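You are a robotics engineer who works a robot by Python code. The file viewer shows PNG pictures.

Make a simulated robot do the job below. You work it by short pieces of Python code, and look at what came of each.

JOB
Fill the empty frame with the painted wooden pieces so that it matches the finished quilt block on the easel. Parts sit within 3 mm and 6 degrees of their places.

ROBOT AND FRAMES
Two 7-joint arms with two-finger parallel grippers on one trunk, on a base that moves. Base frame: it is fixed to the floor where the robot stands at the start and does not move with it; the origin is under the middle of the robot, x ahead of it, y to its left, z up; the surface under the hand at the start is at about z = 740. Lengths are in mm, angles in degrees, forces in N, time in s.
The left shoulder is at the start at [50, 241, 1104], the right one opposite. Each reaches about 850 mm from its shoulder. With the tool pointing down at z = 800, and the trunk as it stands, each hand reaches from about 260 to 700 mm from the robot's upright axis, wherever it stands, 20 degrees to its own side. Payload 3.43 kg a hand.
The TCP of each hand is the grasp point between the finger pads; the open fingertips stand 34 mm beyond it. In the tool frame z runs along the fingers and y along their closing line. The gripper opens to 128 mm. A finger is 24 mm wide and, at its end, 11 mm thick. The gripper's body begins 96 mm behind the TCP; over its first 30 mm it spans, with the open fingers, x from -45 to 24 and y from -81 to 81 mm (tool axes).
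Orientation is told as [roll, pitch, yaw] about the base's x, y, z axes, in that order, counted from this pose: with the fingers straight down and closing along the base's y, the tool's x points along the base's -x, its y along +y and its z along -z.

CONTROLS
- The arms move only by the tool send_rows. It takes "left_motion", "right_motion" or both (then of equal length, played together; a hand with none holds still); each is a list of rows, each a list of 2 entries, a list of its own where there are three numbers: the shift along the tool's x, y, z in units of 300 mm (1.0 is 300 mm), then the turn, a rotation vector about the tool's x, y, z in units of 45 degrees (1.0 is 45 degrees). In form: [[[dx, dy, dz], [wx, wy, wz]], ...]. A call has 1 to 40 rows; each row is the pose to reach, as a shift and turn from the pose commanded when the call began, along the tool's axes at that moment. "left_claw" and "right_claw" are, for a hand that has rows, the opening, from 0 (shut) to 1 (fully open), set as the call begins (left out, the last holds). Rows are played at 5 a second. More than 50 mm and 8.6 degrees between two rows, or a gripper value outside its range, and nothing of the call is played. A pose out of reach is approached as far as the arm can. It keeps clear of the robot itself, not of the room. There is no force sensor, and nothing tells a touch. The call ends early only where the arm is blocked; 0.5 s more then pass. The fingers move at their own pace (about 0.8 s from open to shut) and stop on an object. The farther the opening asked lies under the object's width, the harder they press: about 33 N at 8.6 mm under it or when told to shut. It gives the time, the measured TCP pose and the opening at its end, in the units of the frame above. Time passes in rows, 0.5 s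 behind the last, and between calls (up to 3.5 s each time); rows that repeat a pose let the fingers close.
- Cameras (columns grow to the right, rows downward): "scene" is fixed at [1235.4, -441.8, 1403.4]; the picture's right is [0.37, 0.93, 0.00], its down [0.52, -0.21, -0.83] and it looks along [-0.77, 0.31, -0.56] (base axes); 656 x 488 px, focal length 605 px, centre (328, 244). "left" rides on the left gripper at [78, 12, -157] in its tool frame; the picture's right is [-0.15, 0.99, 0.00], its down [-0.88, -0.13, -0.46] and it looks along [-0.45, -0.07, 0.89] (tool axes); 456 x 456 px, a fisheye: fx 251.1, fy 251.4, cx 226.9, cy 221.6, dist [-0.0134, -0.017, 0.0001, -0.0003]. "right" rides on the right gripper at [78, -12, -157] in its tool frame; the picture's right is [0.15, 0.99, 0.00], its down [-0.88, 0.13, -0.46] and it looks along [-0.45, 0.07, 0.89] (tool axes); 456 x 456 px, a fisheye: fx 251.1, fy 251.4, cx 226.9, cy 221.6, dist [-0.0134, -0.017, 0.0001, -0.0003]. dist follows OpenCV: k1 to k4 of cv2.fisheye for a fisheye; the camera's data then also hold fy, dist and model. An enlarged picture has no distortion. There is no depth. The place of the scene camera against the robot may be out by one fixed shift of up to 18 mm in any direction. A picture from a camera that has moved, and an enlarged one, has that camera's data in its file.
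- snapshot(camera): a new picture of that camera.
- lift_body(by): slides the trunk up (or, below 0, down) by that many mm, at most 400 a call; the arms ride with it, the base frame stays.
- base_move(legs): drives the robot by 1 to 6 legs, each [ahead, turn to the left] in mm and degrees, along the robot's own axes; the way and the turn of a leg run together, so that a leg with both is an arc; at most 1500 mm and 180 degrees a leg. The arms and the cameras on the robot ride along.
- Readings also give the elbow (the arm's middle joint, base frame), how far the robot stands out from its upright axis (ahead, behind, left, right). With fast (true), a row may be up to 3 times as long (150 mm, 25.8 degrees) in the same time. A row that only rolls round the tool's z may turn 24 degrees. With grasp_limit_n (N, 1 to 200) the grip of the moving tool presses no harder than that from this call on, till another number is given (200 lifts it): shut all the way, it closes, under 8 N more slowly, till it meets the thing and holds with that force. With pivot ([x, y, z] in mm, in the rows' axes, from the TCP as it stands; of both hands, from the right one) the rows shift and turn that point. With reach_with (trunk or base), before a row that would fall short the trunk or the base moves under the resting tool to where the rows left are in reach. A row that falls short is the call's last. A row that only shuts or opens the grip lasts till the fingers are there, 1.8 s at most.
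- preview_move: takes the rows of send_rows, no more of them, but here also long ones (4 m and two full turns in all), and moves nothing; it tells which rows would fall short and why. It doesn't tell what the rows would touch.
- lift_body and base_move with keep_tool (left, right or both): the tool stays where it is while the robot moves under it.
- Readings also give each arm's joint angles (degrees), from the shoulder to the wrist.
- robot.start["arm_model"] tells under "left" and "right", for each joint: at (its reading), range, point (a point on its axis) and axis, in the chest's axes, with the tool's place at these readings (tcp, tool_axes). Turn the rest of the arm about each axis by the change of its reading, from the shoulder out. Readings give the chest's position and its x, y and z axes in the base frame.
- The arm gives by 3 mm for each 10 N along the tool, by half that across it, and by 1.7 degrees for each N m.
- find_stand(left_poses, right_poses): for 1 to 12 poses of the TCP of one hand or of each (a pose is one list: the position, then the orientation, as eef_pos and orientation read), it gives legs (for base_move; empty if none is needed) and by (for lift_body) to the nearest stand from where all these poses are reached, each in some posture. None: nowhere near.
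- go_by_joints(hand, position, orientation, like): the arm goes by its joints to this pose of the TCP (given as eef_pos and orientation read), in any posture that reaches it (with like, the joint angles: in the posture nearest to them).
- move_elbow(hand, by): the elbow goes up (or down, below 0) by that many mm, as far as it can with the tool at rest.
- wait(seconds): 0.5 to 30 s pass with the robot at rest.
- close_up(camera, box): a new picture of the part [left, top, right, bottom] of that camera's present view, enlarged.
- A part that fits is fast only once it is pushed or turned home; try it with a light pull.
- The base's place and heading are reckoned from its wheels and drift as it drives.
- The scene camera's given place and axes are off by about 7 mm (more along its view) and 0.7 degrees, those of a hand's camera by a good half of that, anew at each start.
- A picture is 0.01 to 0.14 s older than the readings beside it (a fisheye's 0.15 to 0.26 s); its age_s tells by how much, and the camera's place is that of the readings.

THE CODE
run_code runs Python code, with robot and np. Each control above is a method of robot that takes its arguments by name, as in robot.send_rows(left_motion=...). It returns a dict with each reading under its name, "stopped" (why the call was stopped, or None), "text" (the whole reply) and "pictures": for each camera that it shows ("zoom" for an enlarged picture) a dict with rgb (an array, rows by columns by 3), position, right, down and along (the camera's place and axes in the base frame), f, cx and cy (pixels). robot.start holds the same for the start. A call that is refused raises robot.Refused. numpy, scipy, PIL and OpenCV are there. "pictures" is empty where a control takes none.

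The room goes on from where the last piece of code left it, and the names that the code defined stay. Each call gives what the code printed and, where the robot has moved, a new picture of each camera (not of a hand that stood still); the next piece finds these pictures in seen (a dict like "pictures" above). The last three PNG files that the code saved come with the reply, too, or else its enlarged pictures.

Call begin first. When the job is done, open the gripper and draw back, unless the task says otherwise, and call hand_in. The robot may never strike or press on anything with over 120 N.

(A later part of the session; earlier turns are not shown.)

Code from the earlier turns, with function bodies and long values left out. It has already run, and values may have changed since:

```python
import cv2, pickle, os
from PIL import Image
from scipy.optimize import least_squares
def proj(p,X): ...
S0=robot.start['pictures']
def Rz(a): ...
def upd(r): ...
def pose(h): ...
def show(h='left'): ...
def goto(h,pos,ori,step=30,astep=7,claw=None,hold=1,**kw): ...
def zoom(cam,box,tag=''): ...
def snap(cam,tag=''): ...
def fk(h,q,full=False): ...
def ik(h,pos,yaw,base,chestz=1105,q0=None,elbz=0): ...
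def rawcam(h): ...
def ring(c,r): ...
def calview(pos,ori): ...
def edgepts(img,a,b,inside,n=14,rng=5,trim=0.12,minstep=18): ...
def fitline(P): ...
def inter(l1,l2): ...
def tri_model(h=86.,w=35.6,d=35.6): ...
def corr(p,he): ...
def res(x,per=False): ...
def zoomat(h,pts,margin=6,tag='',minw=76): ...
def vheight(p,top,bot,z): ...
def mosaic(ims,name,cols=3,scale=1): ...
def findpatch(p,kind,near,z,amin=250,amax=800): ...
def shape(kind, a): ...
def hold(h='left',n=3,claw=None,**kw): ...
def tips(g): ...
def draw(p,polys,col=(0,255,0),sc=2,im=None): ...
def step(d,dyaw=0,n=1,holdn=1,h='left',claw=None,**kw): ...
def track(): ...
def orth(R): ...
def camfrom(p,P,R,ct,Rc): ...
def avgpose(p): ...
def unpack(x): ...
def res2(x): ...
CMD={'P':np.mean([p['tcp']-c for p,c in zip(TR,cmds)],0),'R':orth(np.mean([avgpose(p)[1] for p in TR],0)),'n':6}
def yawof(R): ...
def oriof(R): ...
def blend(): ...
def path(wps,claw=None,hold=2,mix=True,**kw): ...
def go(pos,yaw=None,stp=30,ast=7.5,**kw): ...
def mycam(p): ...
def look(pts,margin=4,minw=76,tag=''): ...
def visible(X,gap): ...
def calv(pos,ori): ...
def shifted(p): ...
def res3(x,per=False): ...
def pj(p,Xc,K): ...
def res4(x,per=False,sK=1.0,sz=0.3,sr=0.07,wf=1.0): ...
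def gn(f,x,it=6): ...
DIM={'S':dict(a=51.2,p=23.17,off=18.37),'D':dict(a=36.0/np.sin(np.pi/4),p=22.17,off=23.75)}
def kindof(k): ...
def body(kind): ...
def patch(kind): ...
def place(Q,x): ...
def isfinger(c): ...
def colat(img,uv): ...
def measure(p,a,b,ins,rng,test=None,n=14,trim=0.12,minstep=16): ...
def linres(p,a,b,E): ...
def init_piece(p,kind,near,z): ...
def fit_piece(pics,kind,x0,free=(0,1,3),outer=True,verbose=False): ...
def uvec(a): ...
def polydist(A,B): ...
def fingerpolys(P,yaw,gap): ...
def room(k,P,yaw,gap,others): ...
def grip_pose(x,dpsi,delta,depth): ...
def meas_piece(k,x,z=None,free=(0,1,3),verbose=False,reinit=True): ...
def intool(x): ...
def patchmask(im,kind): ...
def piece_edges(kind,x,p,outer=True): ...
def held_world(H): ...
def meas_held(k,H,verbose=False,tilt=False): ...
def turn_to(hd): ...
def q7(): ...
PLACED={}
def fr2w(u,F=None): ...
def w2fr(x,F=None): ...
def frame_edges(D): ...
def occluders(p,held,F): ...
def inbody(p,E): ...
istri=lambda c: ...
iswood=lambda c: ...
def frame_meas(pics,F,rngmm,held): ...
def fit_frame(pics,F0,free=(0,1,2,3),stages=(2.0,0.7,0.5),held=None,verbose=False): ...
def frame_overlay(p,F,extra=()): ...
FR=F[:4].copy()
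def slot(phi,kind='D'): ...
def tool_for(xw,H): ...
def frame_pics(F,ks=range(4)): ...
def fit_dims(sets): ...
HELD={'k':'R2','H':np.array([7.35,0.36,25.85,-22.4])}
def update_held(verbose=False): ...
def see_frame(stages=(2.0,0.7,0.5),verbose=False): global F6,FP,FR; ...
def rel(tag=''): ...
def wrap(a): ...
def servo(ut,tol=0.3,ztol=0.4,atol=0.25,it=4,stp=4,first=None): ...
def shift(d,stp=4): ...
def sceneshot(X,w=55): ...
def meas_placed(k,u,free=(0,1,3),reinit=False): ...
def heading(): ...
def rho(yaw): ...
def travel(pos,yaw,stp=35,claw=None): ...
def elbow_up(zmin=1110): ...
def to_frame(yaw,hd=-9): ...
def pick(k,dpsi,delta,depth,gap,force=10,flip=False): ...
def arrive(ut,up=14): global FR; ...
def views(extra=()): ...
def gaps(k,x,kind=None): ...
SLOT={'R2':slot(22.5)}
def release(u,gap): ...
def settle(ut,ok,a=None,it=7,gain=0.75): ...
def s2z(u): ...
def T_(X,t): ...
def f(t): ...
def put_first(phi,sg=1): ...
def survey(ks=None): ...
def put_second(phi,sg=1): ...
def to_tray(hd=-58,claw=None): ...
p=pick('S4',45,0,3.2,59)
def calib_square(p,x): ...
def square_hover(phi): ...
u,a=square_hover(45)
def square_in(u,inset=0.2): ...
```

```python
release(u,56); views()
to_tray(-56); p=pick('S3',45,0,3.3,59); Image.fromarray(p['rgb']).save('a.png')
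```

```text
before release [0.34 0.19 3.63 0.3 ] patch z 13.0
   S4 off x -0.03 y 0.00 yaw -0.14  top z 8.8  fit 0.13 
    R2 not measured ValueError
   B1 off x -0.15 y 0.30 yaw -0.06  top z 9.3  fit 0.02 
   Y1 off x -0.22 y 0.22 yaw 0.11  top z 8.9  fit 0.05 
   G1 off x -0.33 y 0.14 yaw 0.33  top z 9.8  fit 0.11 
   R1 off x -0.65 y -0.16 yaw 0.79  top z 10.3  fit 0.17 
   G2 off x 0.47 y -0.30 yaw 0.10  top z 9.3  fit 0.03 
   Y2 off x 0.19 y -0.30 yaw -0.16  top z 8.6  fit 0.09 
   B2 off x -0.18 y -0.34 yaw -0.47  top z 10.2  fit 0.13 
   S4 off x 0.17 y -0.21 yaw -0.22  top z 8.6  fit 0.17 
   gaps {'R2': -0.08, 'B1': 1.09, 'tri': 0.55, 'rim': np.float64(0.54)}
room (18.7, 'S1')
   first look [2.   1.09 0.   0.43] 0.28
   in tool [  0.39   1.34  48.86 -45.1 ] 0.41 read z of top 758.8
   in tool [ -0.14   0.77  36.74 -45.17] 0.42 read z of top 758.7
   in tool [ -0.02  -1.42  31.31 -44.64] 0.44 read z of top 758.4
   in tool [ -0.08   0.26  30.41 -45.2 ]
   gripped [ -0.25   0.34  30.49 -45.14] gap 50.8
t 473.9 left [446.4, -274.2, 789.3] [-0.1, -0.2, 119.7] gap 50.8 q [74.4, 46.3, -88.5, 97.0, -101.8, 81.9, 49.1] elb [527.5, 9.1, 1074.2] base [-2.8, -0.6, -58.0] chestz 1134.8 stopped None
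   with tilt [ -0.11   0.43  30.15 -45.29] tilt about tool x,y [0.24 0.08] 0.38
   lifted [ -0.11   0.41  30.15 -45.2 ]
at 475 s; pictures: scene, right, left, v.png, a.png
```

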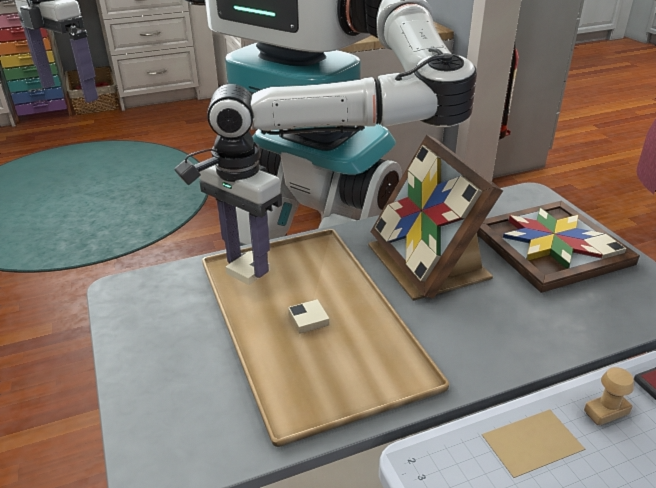

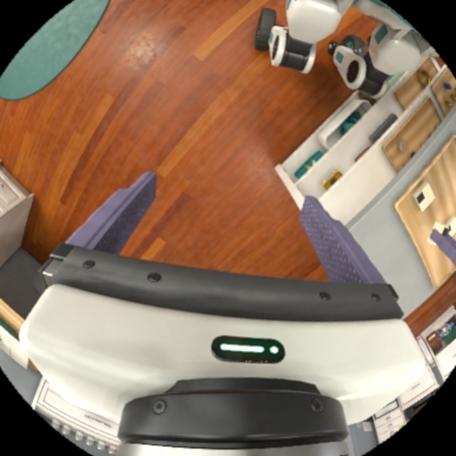

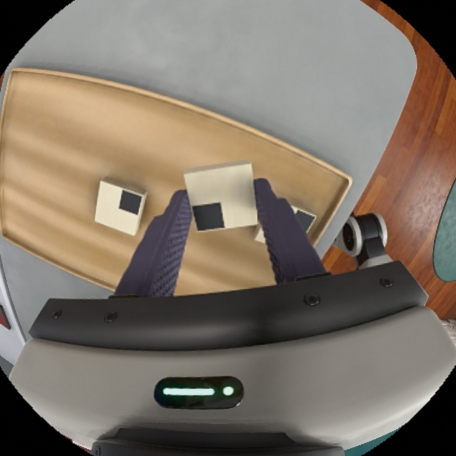

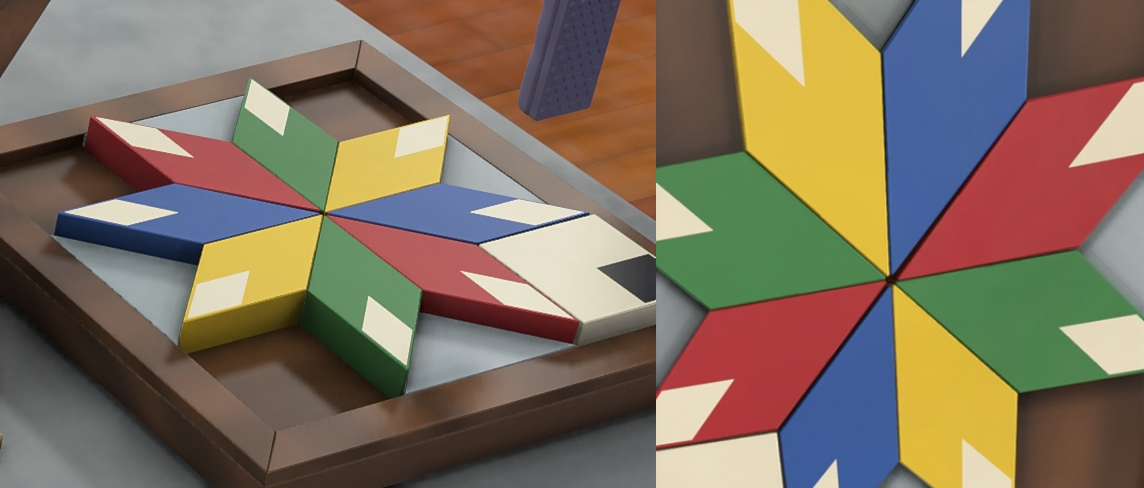

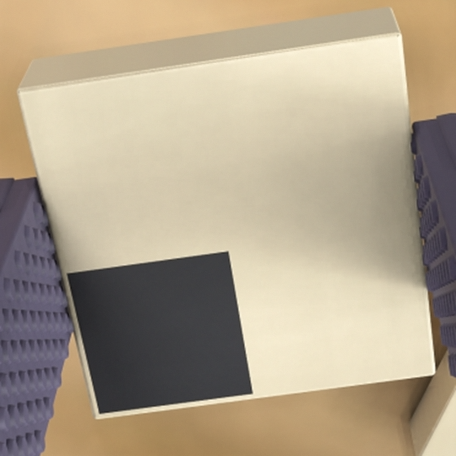

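```python
u,a=square_hover(225); a=square_in(u); views()
```

```text
frame [522.07 302.16 763.27   0.14] moved [ 2.96 -2.59  0.45 -0.17] 0.14/164
t 485.3 left [456.8, 235.6, 828.1] [0.1, 0.2, -89.9] gap 50.8 q [77.1, 62.9, -87.7, 110.9, -99.0, 83.7, 146.8] elb [279.1, 473.2, 1101.3] base [-0.1, -0.3, -8.4] chestz 1135.7 stopped None
   hover err [ 0.52 -0.08  7.57  0.  ]
   R2 off x 0.40 y -0.47 yaw 0.07  top z 9.9  fit 0.13 
   B1 off x -0.06 y 0.25 yaw 0.09  top z 10.0  fit 0.13 
   Y1 off x -0.10 y 0.05 yaw 0.13  top z 9.0  fit 0.03 
   G1 off x -0.23 y 0.01 yaw 0.32  top z 9.8  fit 0.12 
   R1 off x -0.44 y -0.39 yaw 0.81  top z 10.1  fit 0.17 
   G2 off x 0.58 y -0.45 yaw 0.09  top z 9.6  fit 0.09 
   Y2 off x 0.32 y -0.50 yaw -0.18  top z 9.0  fit 0.03 
   B2 off x 0.03 y -0.49 yaw -0.46  top z 161.7  fit 0.02 (not taken)
   S4 off x 0.23 y -0.30 yaw -0.12  top z 7.9  fit 0.16 
   err [-0.19  0.06  1.75  0.05] {'R1': 2.82, 'B2': 3.5, 'tri': 3.3, 'rim': np.float64(-2.41)} zf 30.2
[  -2.99   -2.81    8.04 -359.84] {'R1': 2.73, 'B2': 3.25, 'tri': 3.22, 'rim': np.float64(-2.26)} [ -0.26   0.33  30.49 -45.09] 30.198012924959947
   err [-2.47 -2.31  1.08  0.17] {'R1': 2.74, 'B2': 3.23, 'tri': 3.23, 'rim': np.float64(-2.25)} zf 30.2
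   err [-0.94 -0.44 -0.56  0.11] {'R1': 0.85, 'B2': 1.73, 'tri': 1.34, 'rim': np.float64(-0.7)} zf 30.2
   err [-1.65 -1.15 -0.56  0.11] {'R1': 0.85, 'B2': 1.73, 'tri': 1.34, 'rim': np.float64(-0.7)} zf 30.2
   err [-1.13 -0.37  0.47  0.09] {'R1': 0.07, 'B2': 1.22, 'tri': 0.56, 'rim': np.float64(-0.17)} zf 30.2
   err [ 0.24 -0.09  0.44  0.09] {'R1': -0.13, 'B2': -0.11, 'tri': 0.58, 'rim': np.float64(0.87)} zf 30.2
in [   0.73    0.83    4.28 -359.89] 4.211848031022094 {'R1': -0.85, 'B2': -0.39, 'tri': 0.74, 'rim': np.float64(1.49)} [ -0.26   0.34  30.49 -45.09] 30.226327205977977 30.19114223717811
at 492 s; pictures: scene, right, left, v.png
```

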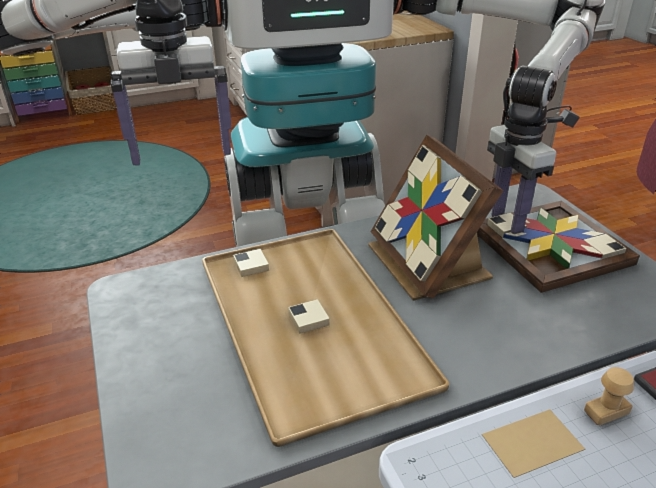

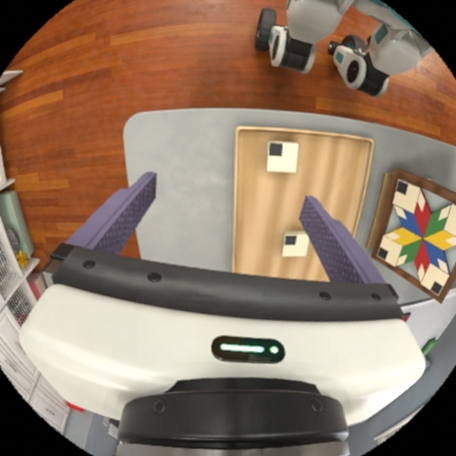

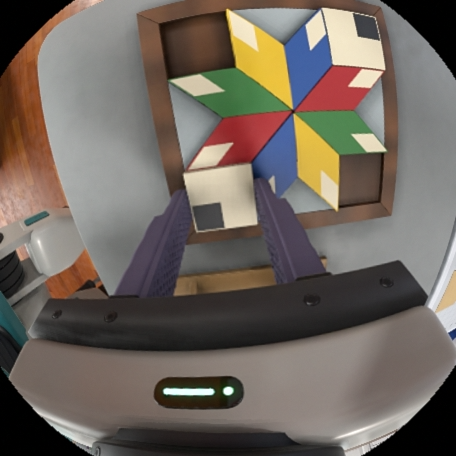

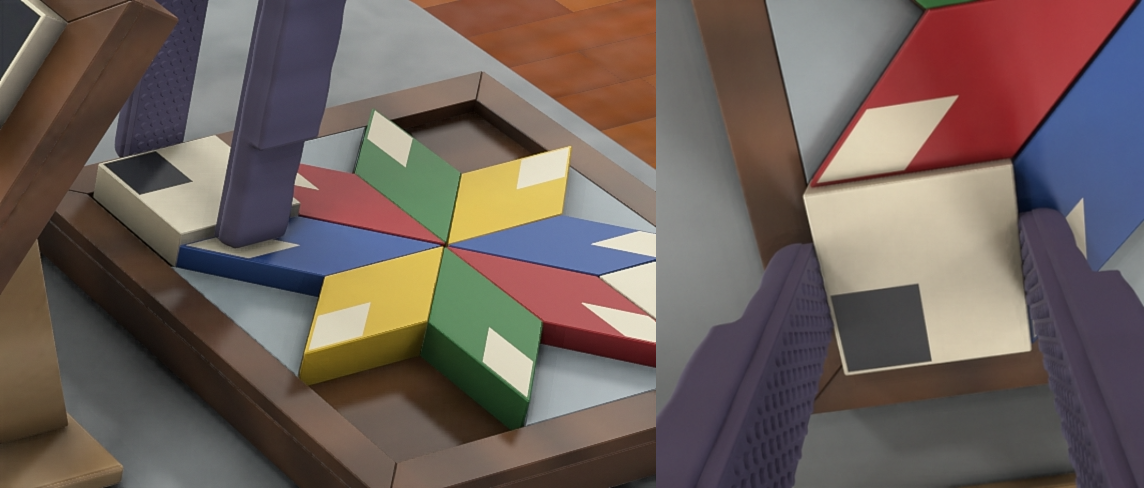

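```python
release(u,56); views()
to_tray(-56); p=pick('S2',-45,0,3.3,59); Image.fromarray(p['rgb']).save('a.png')
```

```text
before release [   0.73    0.83    4.28 -359.89] patch z 13.8
   S3 off x 0.79 y 0.52 yaw -0.09  top z 9.2  fit 0.09 
   R2 off x 0.45 y -0.48 yaw 0.12  top z 9.7  fit 0.09 
   B1 off x 0.34 y 0.18 yaw 0.49  top z 10.1  fit 0.12 
   Y1 off x 0.20 y 0.54 yaw 0.64  top z 9.1  fit 0.03 
   G1 off x -0.15 y 0.77 yaw 0.10  top z 10.0  fit 0.13 
   R1 off x 5.55 y 5.47 yaw -0.13  top z 10.0  fit 0.62 (not taken)
   G2 off x 0.64 y -0.52 yaw 0.12  top z 9.5  fit 0.07 
   Y2 off x 0.59 y -0.46 yaw -0.02  top z 8.5  fit 0.11 
    B2 not measured ValueError
   S4 off x 0.31 y -0.28 yaw -0.11  top z 8.5  fit 0.11 
   S3 off x 0.89 y 0.25 yaw -0.05  top z 9.7  fit 0.19 
   gaps {'R1': -0.32, 'B2': -0.49, 'tri': 0.36, 'rim': np.float64(1.03)}
room (140.8, 'S1')
   first look [-1.39  0.1   0.   -0.41] 0.29
   in tool [ 0.9   1.44 48.86 45.31] 0.22 read z of top 758.7
   in tool [ 0.15 -0.63 38.94 45.14] 0.47 read z of top 760.3
   in tool [-0.37  0.04 30.67 44.7 ] 0.33 read z of top 759.4
   gripped [-0.49  0.5  30.48 44.74] gap 51.2
t 508.4 left [541.8, -205.8, 790.0] [0.2, 0.0, -179.9] gap 51.2 q [71.9, 57.9, -86.2, 93.6, -100.4, 79.1, 92.6] elb [536.3, 89.2, 1084.8] base [0.8, -2.8, -56.2] chestz 1141.4 stopped None
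   with tilt [-0.3   0.43 30.38 45.03] tilt about tool x,y [-1.98 -0.03] 0.37
   lifted [-0.36  0.54 30.27 44.61]
at 510 s; pictures: scene, right, left, v.png, a.png
```

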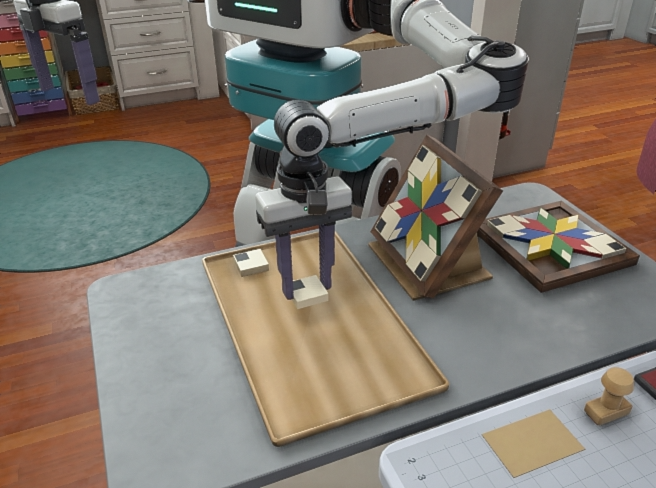

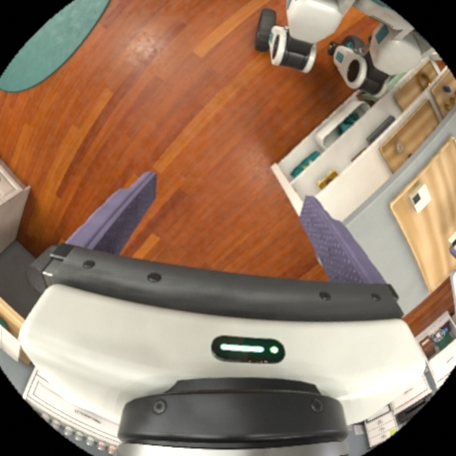

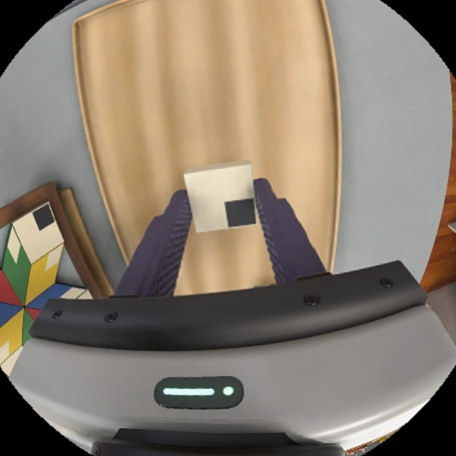

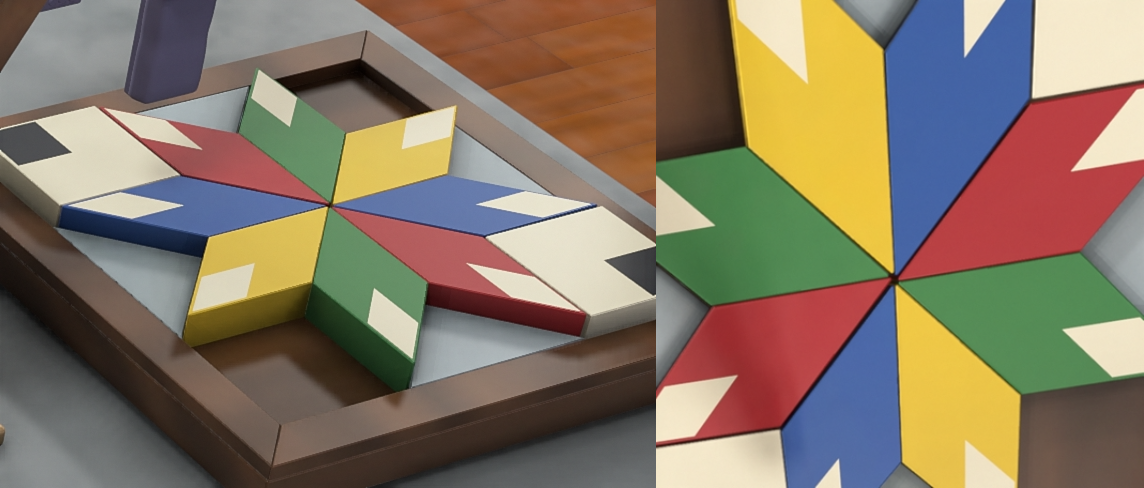

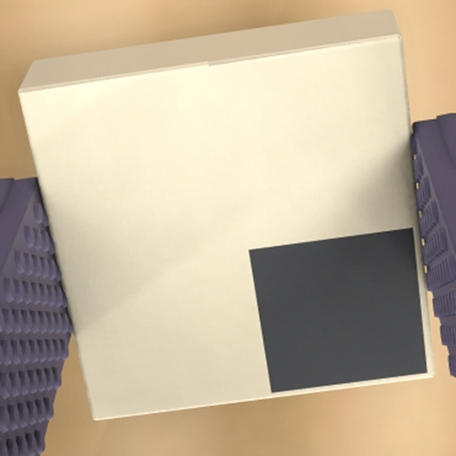

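```python
u,a=square_hover(135); a=square_in(u); views()
```

```text
frame [522.03 301.83 763.5   -0.15] moved [0.55 0.63 2.   0.16] 0.12/152
t 521.6 left [455.8, 367.4, 828.6] [-0.2, 0.1, 90.3] gap 51.2 q [76.5, 78.3, -87.7, 104.7, -95.4, 80.0, -55.2] elb [202.7, 516.4, 1116.3] base [5.2, -0.3, -7.5] chestz 1136.8 stopped None
   hover err [ 0.54 -0.57  8.1  -0.04]
   R2 off x 0.36 y -0.44 yaw 0.12  top z 9.6  fit 0.11 
   B1 off x 0.12 y 0.33 yaw 0.36  top z 10.2  fit 0.18 
   Y1 off x -0.00 y 0.57 yaw 0.57  top z -98.1  fit 0.03 (not taken)
   G1 off x -0.28 y 0.80 yaw 0.08  top z 9.8  fit 0.12 
    R1 not measured ValueError
   G2 off x 0.39 y -0.42 yaw 0.14  top z 9.6  fit 0.07 
   Y2 off x 0.34 y -0.36 yaw -0.06  top z 8.5  fit 0.11 
   B2 off x 0.48 y -0.40 yaw 0.02  top z 9.7  fit 0.08 
   S4 off x 0.26 y -0.09 yaw -0.18  top z 9.2  fit 0.07 
   S3 off x 0.74 y 0.63 yaw -0.08  top z 8.8  fit 0.11 
   err [ 0.22  0.82  1.38 -0.06] {'Y1': 3.33, 'G1': 3.84, 'tri': 3.1, 'rim': np.float64(-3.04)} zf 30.3
[-2.88  3.93  7.73 -0.05] {'Y1': 3.43, 'G1': 3.96, 'tri': 3.2, 'rim': np.float64(-3.15)} [-0.47  0.5  30.48 44.8 ] 30.26035955344604
   err [-2.36  3.45  0.73 -0.06] {'Y1': 3.42, 'G1': 3.98, 'tri': 3.19, 'rim': np.float64(-3.17)} zf 30.2
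   err [-0.16  0.05  0.34  0.08] {'Y1': 1.27, 'G1': 0.64, 'tri': 0.89, 'rim': np.float64(0.11)} zf 30.3
   err [-0.86  0.76  0.34  0.08] {'Y1': 1.27, 'G1': 0.64, 'tri': 0.89, 'rim': np.float64(0.11)} zf 30.3
   err [-0.08 -0.68 -0.14  0.03] {'Y1': 0.47, 'G1': -0.81, 'tri': 0.28, 'rim': np.float64(0.92)} zf 30.2
in [-0.11 -0.11  4.31  0.08] 4.2153879190148205 {'Y1': 0.72, 'G1': -0.03, 'tri': 0.66, 'rim': np.float64(0.66)} [-0.48  0.5  30.48 44.81] 30.246505502827155 30.234073283018436
at 527 s; pictures: scene, right, left, v.png
```

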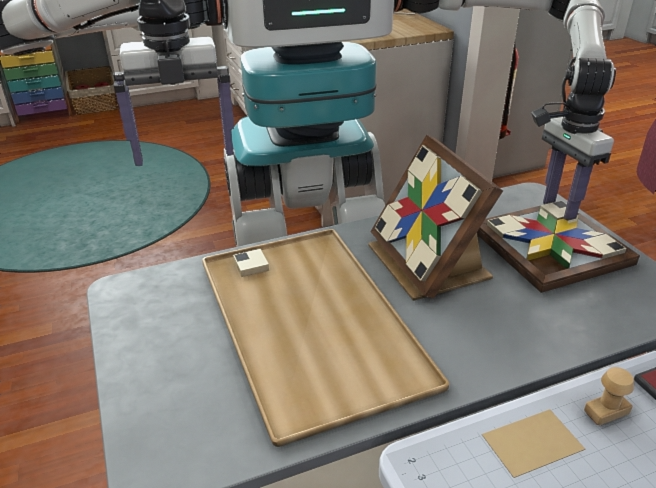

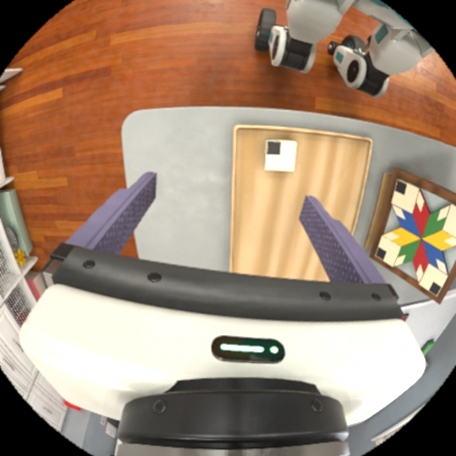

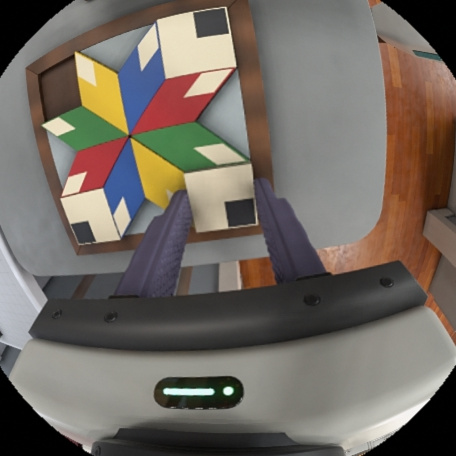

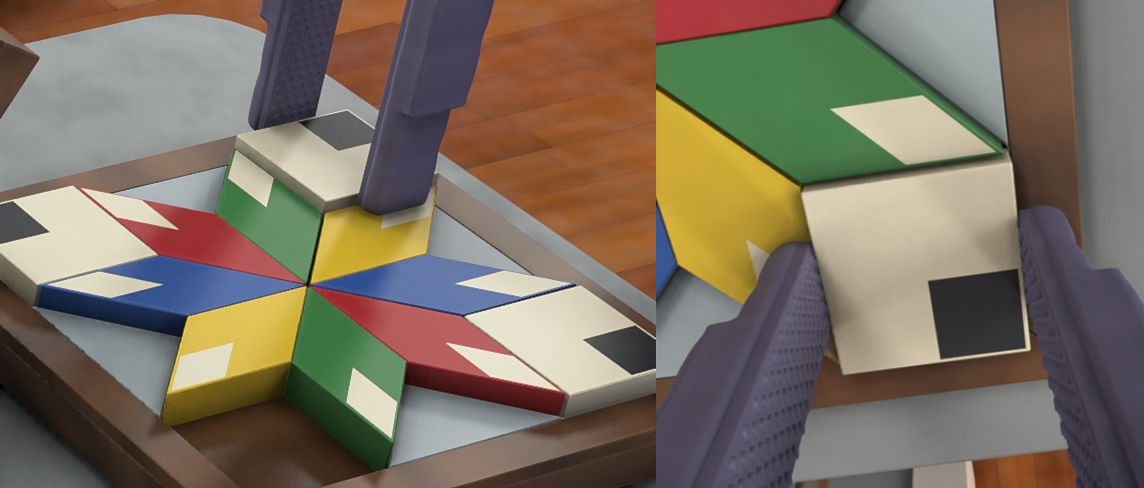

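```python
release(u,56); views()
to_tray(-52); p=pick('S1',-45,0,3.3,59); Image.fromarray(p['rgb']).save('a.png')
```

```text
before release [-0.11 -0.11  4.31  0.08] patch z 14.0
   S2 off x 0.01 y -0.27 yaw -0.07  top z 9.4  fit 0.13 
   R2 off x 0.31 y -0.50 yaw 0.19  top z 9.4  fit 0.06 
   B1 off x 0.14 y 0.18 yaw 0.41  top z 9.9  fit 0.11 
   Y1 off x 0.20 y 0.29 yaw 0.12  top z 8.4  fit 0.12 
    G1 not measured ValueError
   R1 off x 0.57 y -0.48 yaw -0.16  top z 9.3  fit 0.04 
   G2 off x 0.36 y -0.42 yaw 0.17  top z 9.2  fit 0.03 
   Y2 off x 0.36 y -0.36 yaw -0.06  top z 8.3  fit 0.13 
   B2 off x 0.51 y -0.45 yaw -0.02  top z 9.5  fit 0.05 
   S4 off x 0.23 y -0.22 yaw -0.18  top z 8.6  fit 0.13 
   S3 off x 0.81 y 0.12 yaw -0.12  top z 8.6  fit 0.12 
   S2 off x 0.11 y -0.12 yaw -0.16  top z 9.4  fit 0.10 
   gaps {'Y1': 0.79, 'G1': -0.11, 'tri': 0.81, 'rim': np.float64(0.85)}
Traceback (most recent call last):
  File "code69", line 3, in <module>
    to_tray(-52); p=pick('S1',-45,0,3.3,59); Image.fromarray(p['rgb']).save('a.png')
                    ~~~~^^^^^^^^^^^^^^^^^^^
  File "code43", line 34, in pick
    x=TP[k].copy(); P,psi=gp(x); print('room',room(k,P,psi,gap,TP))
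                                              ~~~~^^^^^^^^^^^^^^^^
  File "code30", line 13, in room
    return min([(round(min(polydist(F,place(body(kindof(j)),x)) for F in fingerpolys(P,yaw,gap)),1),j) for j,x in others.items() if j!=k])
ValueError: min() iterable argument is empty
at 536 s; pictures: scene, right, left, v.png
```

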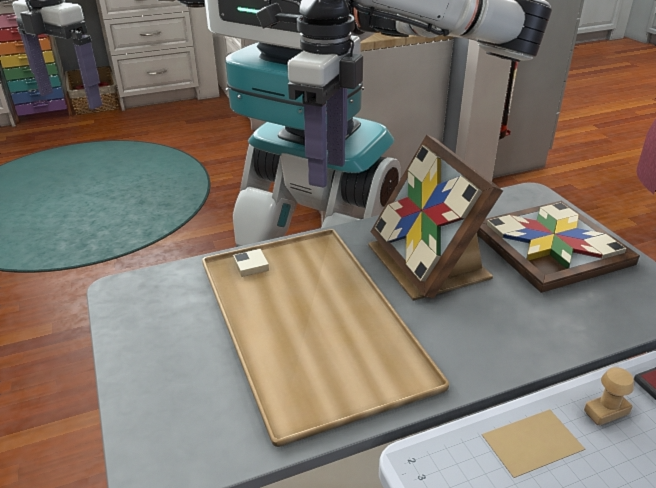

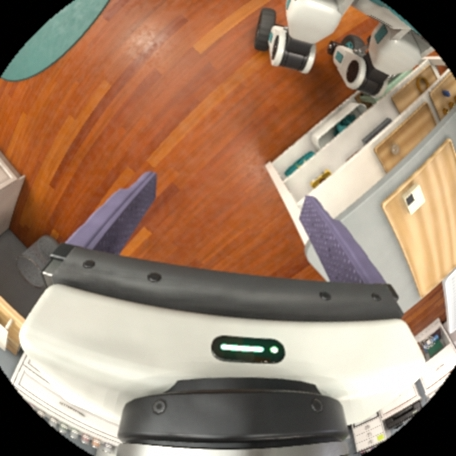

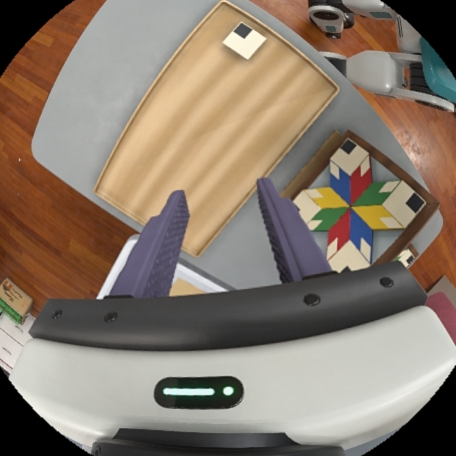

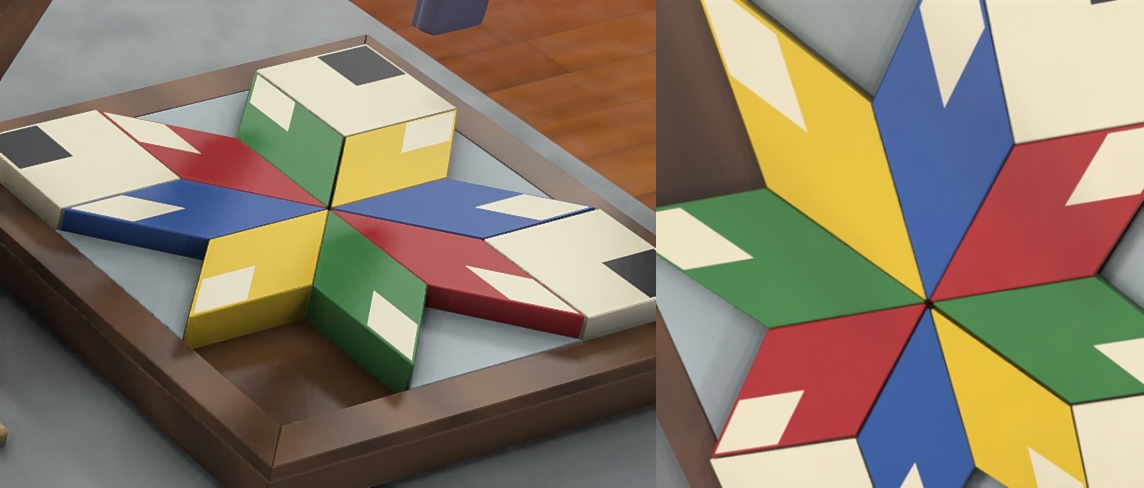

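```python
_room=room
def room(k,P,yaw,gap,others): return _room(k,P,yaw,gap,others) if len(others)>1 else 'free'
p=pick('S1',-45,0,3.3,59); Image.fromarray(p['rgb']).save('a.png')
u,a=square_hover(315); a=square_in(u); views()
```

```text
room free
   first look [2.13 1.37 0.   0.08] 0.22
   in tool [ 0.22 -0.16 49.78 45.05] 0.26 read z of top 759.9
   in tool [ 0.65  1.1  37.33 45.12] 0.28 read z of top 758.6
   in tool [-0.73  0.52 30.24 45.09] 0.32 read z of top 758.9
   gripped [-0.54  0.5  30.19 45.07] gap 50.6
t 546.5 left [364.6, -247.9, 789.2] [-0.2, -0.1, 179.3] gap 50.6 q [75.8, 38.1, -92.8, 107.2, -104.1, 82.5, 122.9] elb [513.4, 11.6, 1069.5] base [0.8, -1.8, -53.2] chestz 1133.0 stopped None
   with tilt [-0.54  0.46 30.33 45.31] tilt about tool x,y [-0.95 -0.22] 0.27
   lifted [-0.55  0.51 30.21 45.09]
   frame [523.37 303.51 763.96   0.3 ] moved [3.57 2.02 1.82 0.27] 0.16/156
t 556.1 left [588.8, 238.6, 826.2] [0.3, -0.2, -89.9] gap 50.6 q [82.0, 45.5, -89.8, 74.7, -94.0, 82.9, 127.5] elb [337.7, 406.0, 1101.2] base [3.4, -3.7, -8.1] chestz 1132.8 stopped None
   hover err [2.78 0.43 8.13 0.14]
   R2 off x 0.32 y -0.13 yaw 0.17  top z 9.1  fit 0.02 
   B1 off x 0.15 y 0.42 yaw 0.47  top z 9.7  fit 0.08 
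   Y1 off x 0.19 y 0.66 yaw 0.26  top z 8.6  fit 0.07 
   G1 off x -0.07 y -0.20 yaw -0.10  top z 9.7  fit 0.09 
   R1 off x 0.47 y -0.11 yaw -0.14  top z 9.5  fit 0.10 
   G2 off x 0.49 y 0.07 yaw 0.24  top z 8.9  fit 0.04 
   Y2 off x 0.54 y -0.10 yaw 0.12  top z -2237.8  fit 0.03 (not taken)
   B2 off x 0.54 y -0.12 yaw 0.05  top z 9.7  fit 0.09 
   S4 off x 0.06 y -0.05 yaw -0.07  top z 8.3  fit 0.26 
   S3 off x 0.60 y 0.19 yaw -0.05  top z 9.4  fit 0.09 
   S2 off x 0.11 y 0.11 yaw -0.10  top z 8.9  fit 0.06 
   err [0.41 0.17 1.7  0.17] {'G2': 3.82, 'Y2': 3.83, 'tri': 3.11, 'rim': np.float64(-2.68)} zf 29.8
[   3.82   -2.66    8.69 -359.8 ] {'G2': 3.67, 'Y2': 4.23, 'tri': 2.93, 'rim': np.float64(-3.11)} [-0.6   0.46 30.19 45.19] 29.754778623214698
   err [ 3.2  -2.22  1.76  0.13] {'G2': 3.7, 'Y2': 4.15, 'tri': 3.02, 'rim': np.float64(-2.96)} zf 29.8
   err [-0.52 -0.1  -0.74  0.  ] {'G2': 1.51, 'Y2': 0.48, 'tri': 0.39, 'rim': np.float64(0.19)} zf 29.9
   err [ 0.19 -0.81 -0.74  0.  ] {'G2': 1.51, 'Y2': 0.48, 'tri': 0.39, 'rim': np.float64(0.19)} zf 29.9
   err [ 0.16 -0.87 -0.18 -0.2 ] {'G2': 1.48, 'Y2': 0.42, 'tri': 0.31, 'rim': np.float64(0.05)} zf 29.8
   err [ 0.72 -0.03  0.02 -0.19] {'G2': 0.65, 'Y2': 0.98, 'tri': 0.33, 'rim': np.float64(0.2)} zf 29.8
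   err [-0.08  0.33 -0.04 -0.21] {'G2': 0.28, 'Y2': 0.17, 'tri': 0.64, 'rim': np.float64(0.99)} zf 29.8
in [  -0.26    0.51    4.85 -360.17] 4.509430600088458 {'G2': 0.31, 'Y2': 0.21, 'tri': 0.63, 'rim': np.float64(0.99)} [-0.61  0.45 30.19 45.21] 29.787080841759924 29.76576969407909
at 564 s; pictures: scene, right, left, a.png, v.png
```

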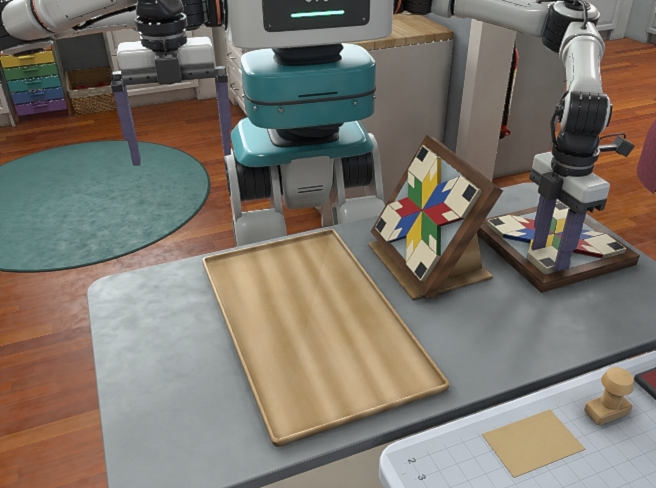

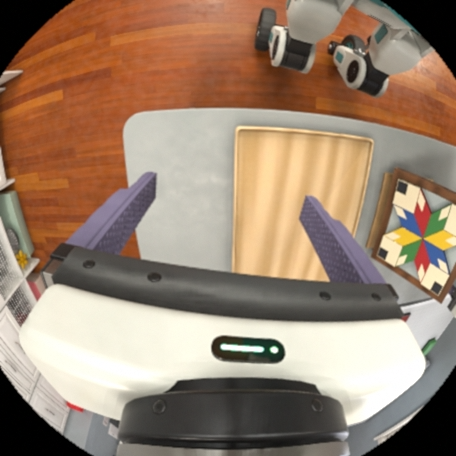

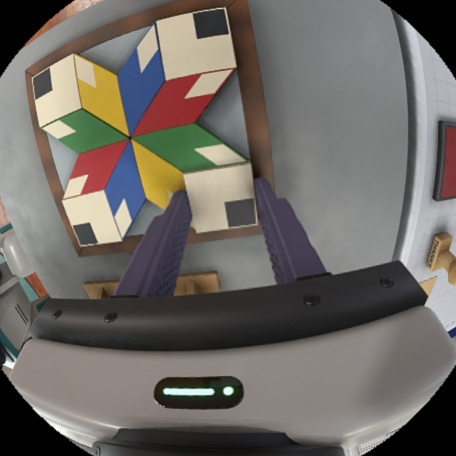

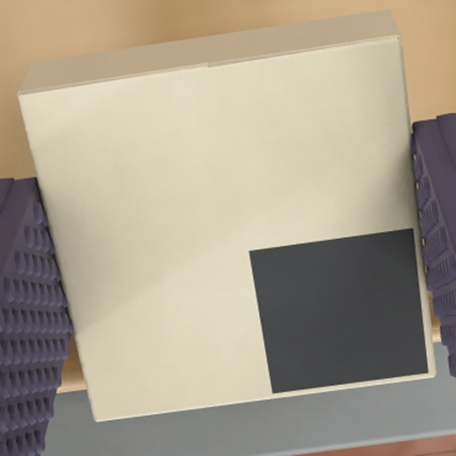

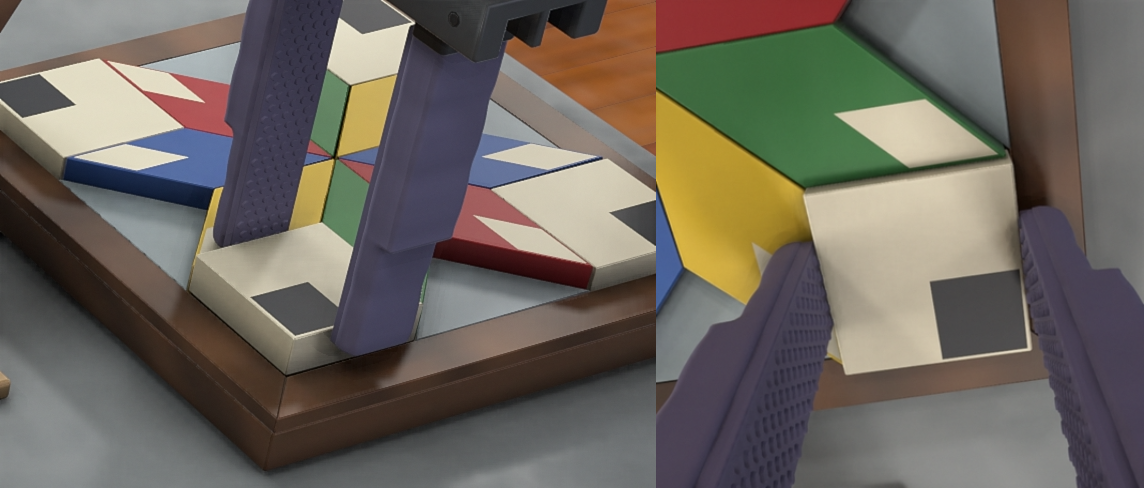

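```python
release(u,56)
go([CMD['P'][0],CMD['P'][1],880],stp=20,claw=1.0)
travel([523,325,870],90); see_frame(); print('final survey'); survey()
for k in PLACED:
    d=PLACED[k]-SLOT[k]; print(k,'slot %.1f'%SLOT[k][3],'off %.2f mm %.2f deg'%(np.hypot(*d[:2]),wrap(d[3])))
def rectify(p,O,ex,ey,half=112,n=500):
    g=np.linspace(-half,half,n); X,Y=np.meshgrid(g,-g); W=O+X.reshape(-1,1)*ex+Y.reshape(-1,1)*ey
    uv=proj(p,W).astype(np.float32).reshape(n,n,2); return cv2.remap(p['rgb'],uv[...,0],uv[...,1],cv2.INTER_CUBIC)
p=look(place(ring([0,0,0],106),FR),margin=3)
A=rectify(p,FR[:3]+[0,0,9],uvec(FR[3]),uvec(FR[3]+90))
m=zoom('scene',[360,125,520,305])
src=np.float32([[282,56],[433,179],[279,421],[153,277]])   # outer corners of the model's four squares: top-left, top-right, bottom-right, bottom-left
q=88.3/112*250; dst=np.float32([[250-q,250-q],[250+q,250-q],[250+q,250+q],[250-q,250+q]])
B=cv2.warpPerspective(m['rgb'],cv2.getPerspectiveTransform(src,dst),(500,500),flags=cv2.INTER_CUBIC)
Image.fromarray(np.hstack([A,B])).save('cmp.png')
Image.fromarray(sceneshot(FR[:3],w=88)['rgb']).save('b.png')
```

```text
before release [  -0.26    0.51    4.85 -360.17] patch z 14.5
   S1 off x -0.00 y 0.83 yaw -0.13  top z 9.1  fit 0.06 
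   R2 off x 0.33 y 0.38 yaw -0.10  top z 9.4  fit 0.06 
   B1 off x 0.06 y 0.38 yaw 0.36  top z 9.7  fit 0.08 
   Y1 off x 0.15 y 0.55 yaw 0.15  top z 8.5  fit 0.08 
   G1 off x -0.08 y -0.28 yaw -0.16  top z 9.5  fit 0.06 
   R1 off x 0.42 y -0.27 yaw -0.15  top z 9.7  fit 0.10 
   G2 off x 0.29 y 0.52 yaw -0.10  top z 9.3  fit 0.04 
   Y2 off x 0.19 y -0.01 yaw -0.39  top z 8.5  fit 0.11 
   B2 off x 0.20 y -0.24 yaw -0.18  top z 9.6  fit 0.08 
   S4 off x 0.02 y -0.08 yaw -0.09  top z 8.3  fit 0.22 
   S3 off x 0.43 y 0.24 yaw -0.22  top z 8.7  fit 0.09 
   S2 off x 0.13 y 0.03 yaw -0.12  top z 8.6  fit 0.11 
   S1 off x -0.13 y 0.80 yaw -0.15  top z 8.9  fit 0.09 
   gaps {'G2': 0.52, 'Y2': 0.56, 'tri': 0.33, 'rim': np.float64(0.87)}
final survey
   R2 off x 0.36 y 0.30 yaw -0.22  top z 9.2  fit 0.03 
   B1 off x 0.12 y 0.36 yaw 0.27  top z 9.2  fit 0.03 
   Y1 off x 0.20 y 0.65 yaw 0.11  top z 7.9  fit 0.19 
   G1 off x -0.02 y -0.15 yaw -0.20  top z 9.4  fit 0.05 
   R1 off x 0.44 y -0.13 yaw -0.29  top z 9.8  fit 0.11 
   G2 off x 0.30 y 0.39 yaw -0.16  top z 9.4  fit 0.05 
   Y2 off x 0.19 y -0.07 yaw -0.43  top z 8.5  fit 0.11 
   B2 off x 0.22 y -0.23 yaw -0.26  top z 10.0  fit 0.12 
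   S4 off x 0.14 y -0.12 yaw -0.14  top z 8.5  fit 0.14 
   S3 off x 0.48 y 0.36 yaw -0.30  top z 9.3  fit 0.07 
   S2 off x 0.15 y 0.26 yaw -0.28  top z 8.7  fit 0.12 
   S1 off x -0.20 y 0.65 yaw -0.19  top z 8.7  fit 0.10 
R2 slot 22.5 off 0.46 mm -0.22 deg
B1 slot 67.5 off 0.38 mm 0.27 deg
Y1 slot 112.5 off 0.68 mm 0.11 deg
G1 slot 157.5 off 0.15 mm -0.20 deg
R1 slot 202.5 off 0.46 mm -0.29 deg
G2 slot 337.5 off 0.49 mm -0.16 deg
Y2 slot 292.5 off 0.20 mm -0.43 deg
B2 slot 247.5 off 0.32 mm -0.26 deg
S4 slot 45.0 off 0.18 mm -0.14 deg
S3 slot 225.0 off 0.60 mm -0.30 deg
S2 slot 135.0 off 0.30 mm -0.28 deg
S1 slot 315.0 off 0.68 mm -0.19 deg
at 573 s; pictures: scene, left, cmp.png, b.png
```

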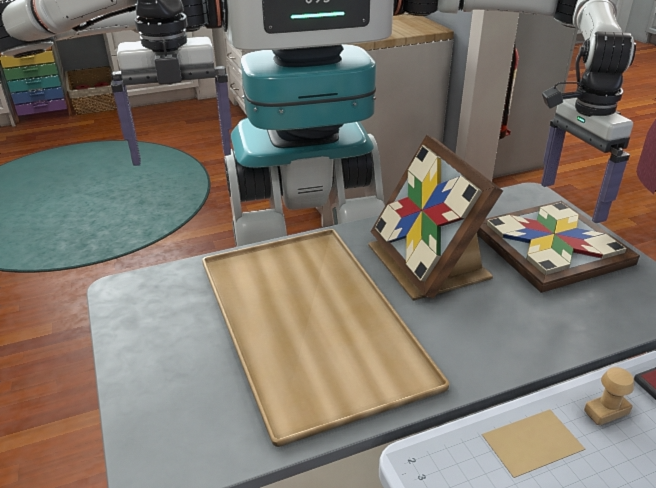

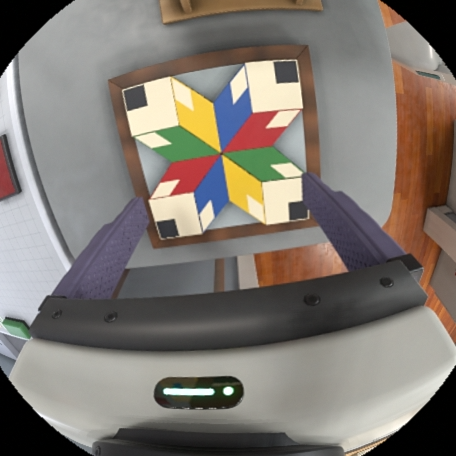

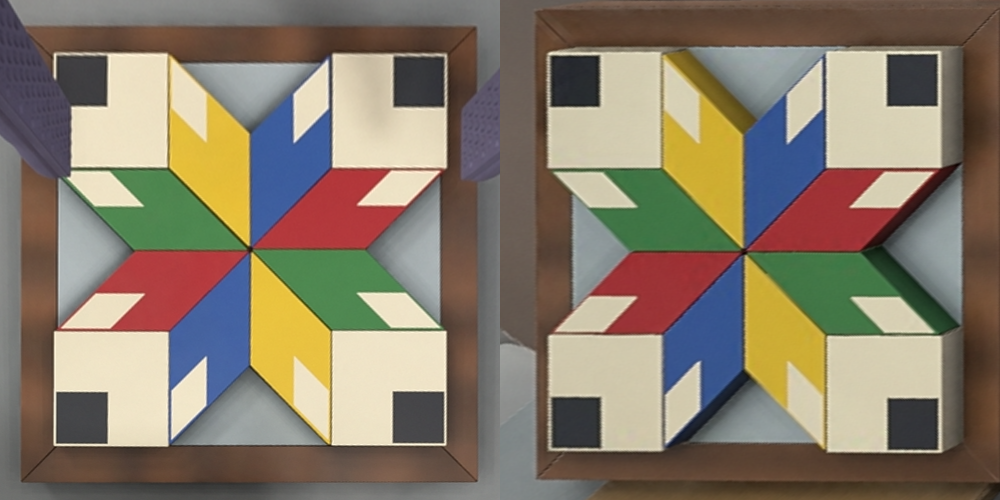

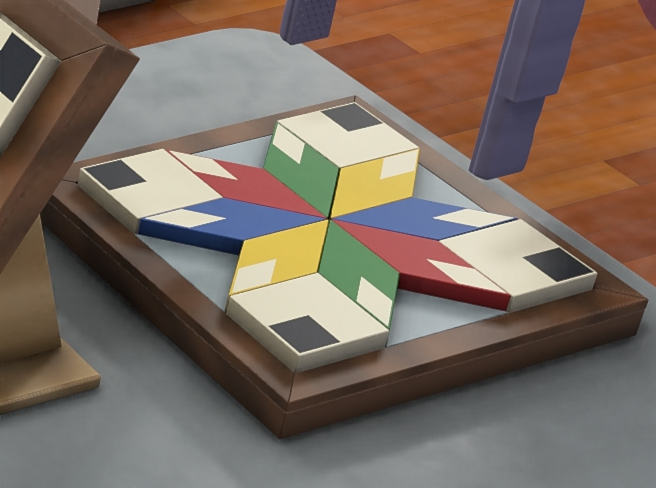

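```python
go([CMD['P'][0],CMD['P'][1],960],stp=25); travel([430,280,1020],30); show(); show('right')
upd(robot.wait(seconds=2))
now=snap('scene')['rgb']; st=S0['scene']['rgb']
d=np.abs(cv2.GaussianBlur(now,(3,3),0).astype(int)-cv2.GaussianBlur(st,(3,3),0).astype(int)).max(2)
Image.fromarray(np.hstack([now,np.dstack([np.clip(d*4,0,255).astype(np.uint8)]*3)])).save('d.png')
Image.fromarray(zoom('scene',[465,180,656,310])['rgb']).save('b.png')
```

```text
t 577.0 left [429.4, 280.0, 1020.7] [0.1, 0.1, 29.9] gap 128.0 q [102.9, 69.8, -81.2, 112.7, -77.3, 107.5, -96.8] elb [245.2, 495.2, 1161.0] base [3.4, -3.7, -8.1] chestz 1133.8 stopped None
t 577.0 right [356.7, -331.2, 1009.4] [0.0, 0.1, -8.0] gap 128.1 q [93.2, 60.1, -72.4, 113.7, -79.9, 108.0, -124.6] elb [149.1, -526.0, 1148.6] base [3.4, -3.7, -8.1] chestz 1133.8 stopped None
at 579 s; pictures: scene, left, d.png, b.png
```

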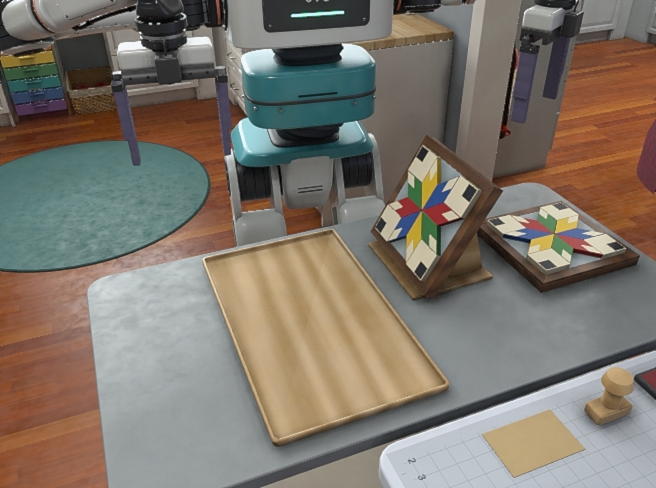

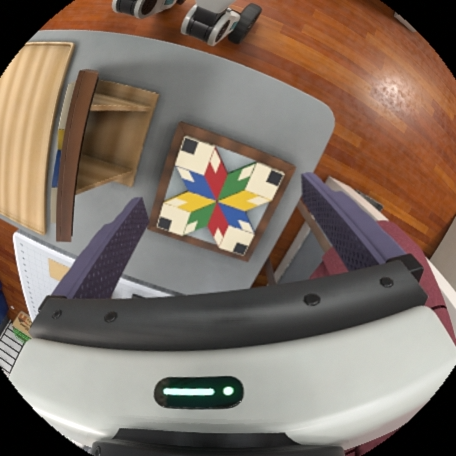

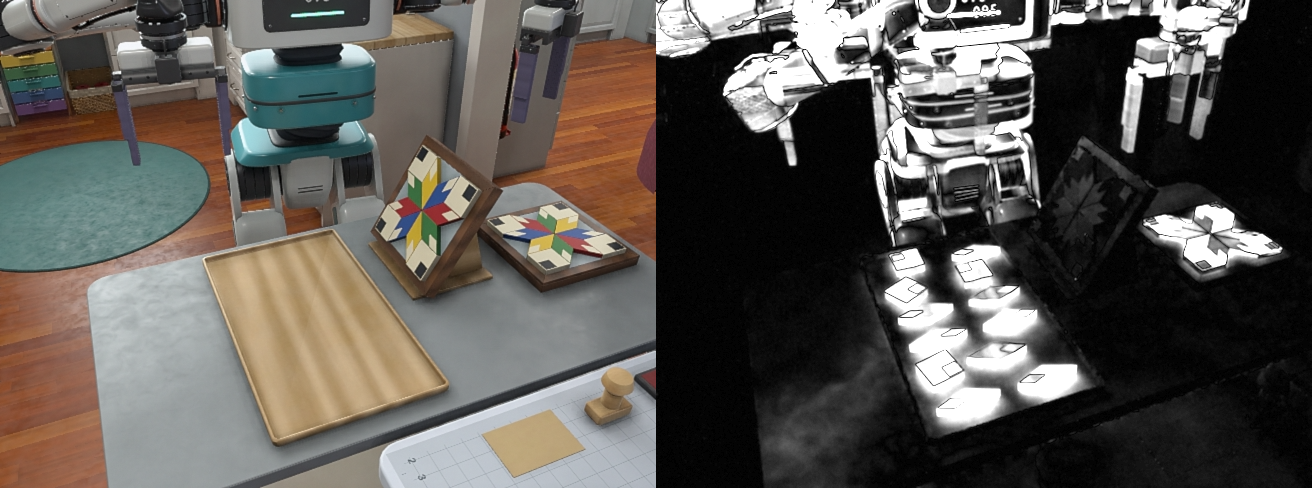

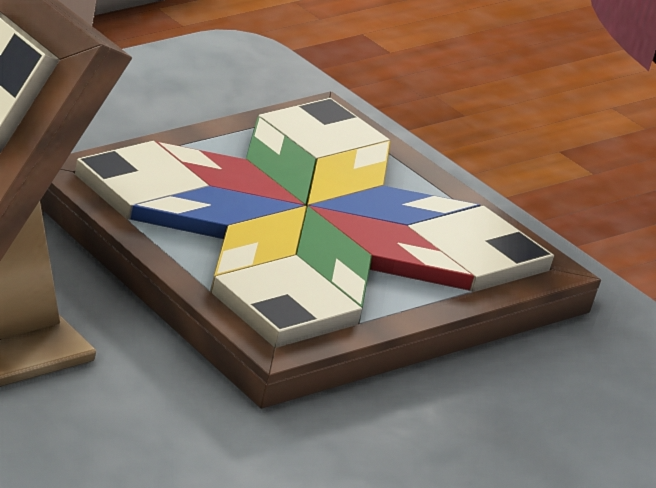

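Request:
hand_in()

```text
Handed in.
```

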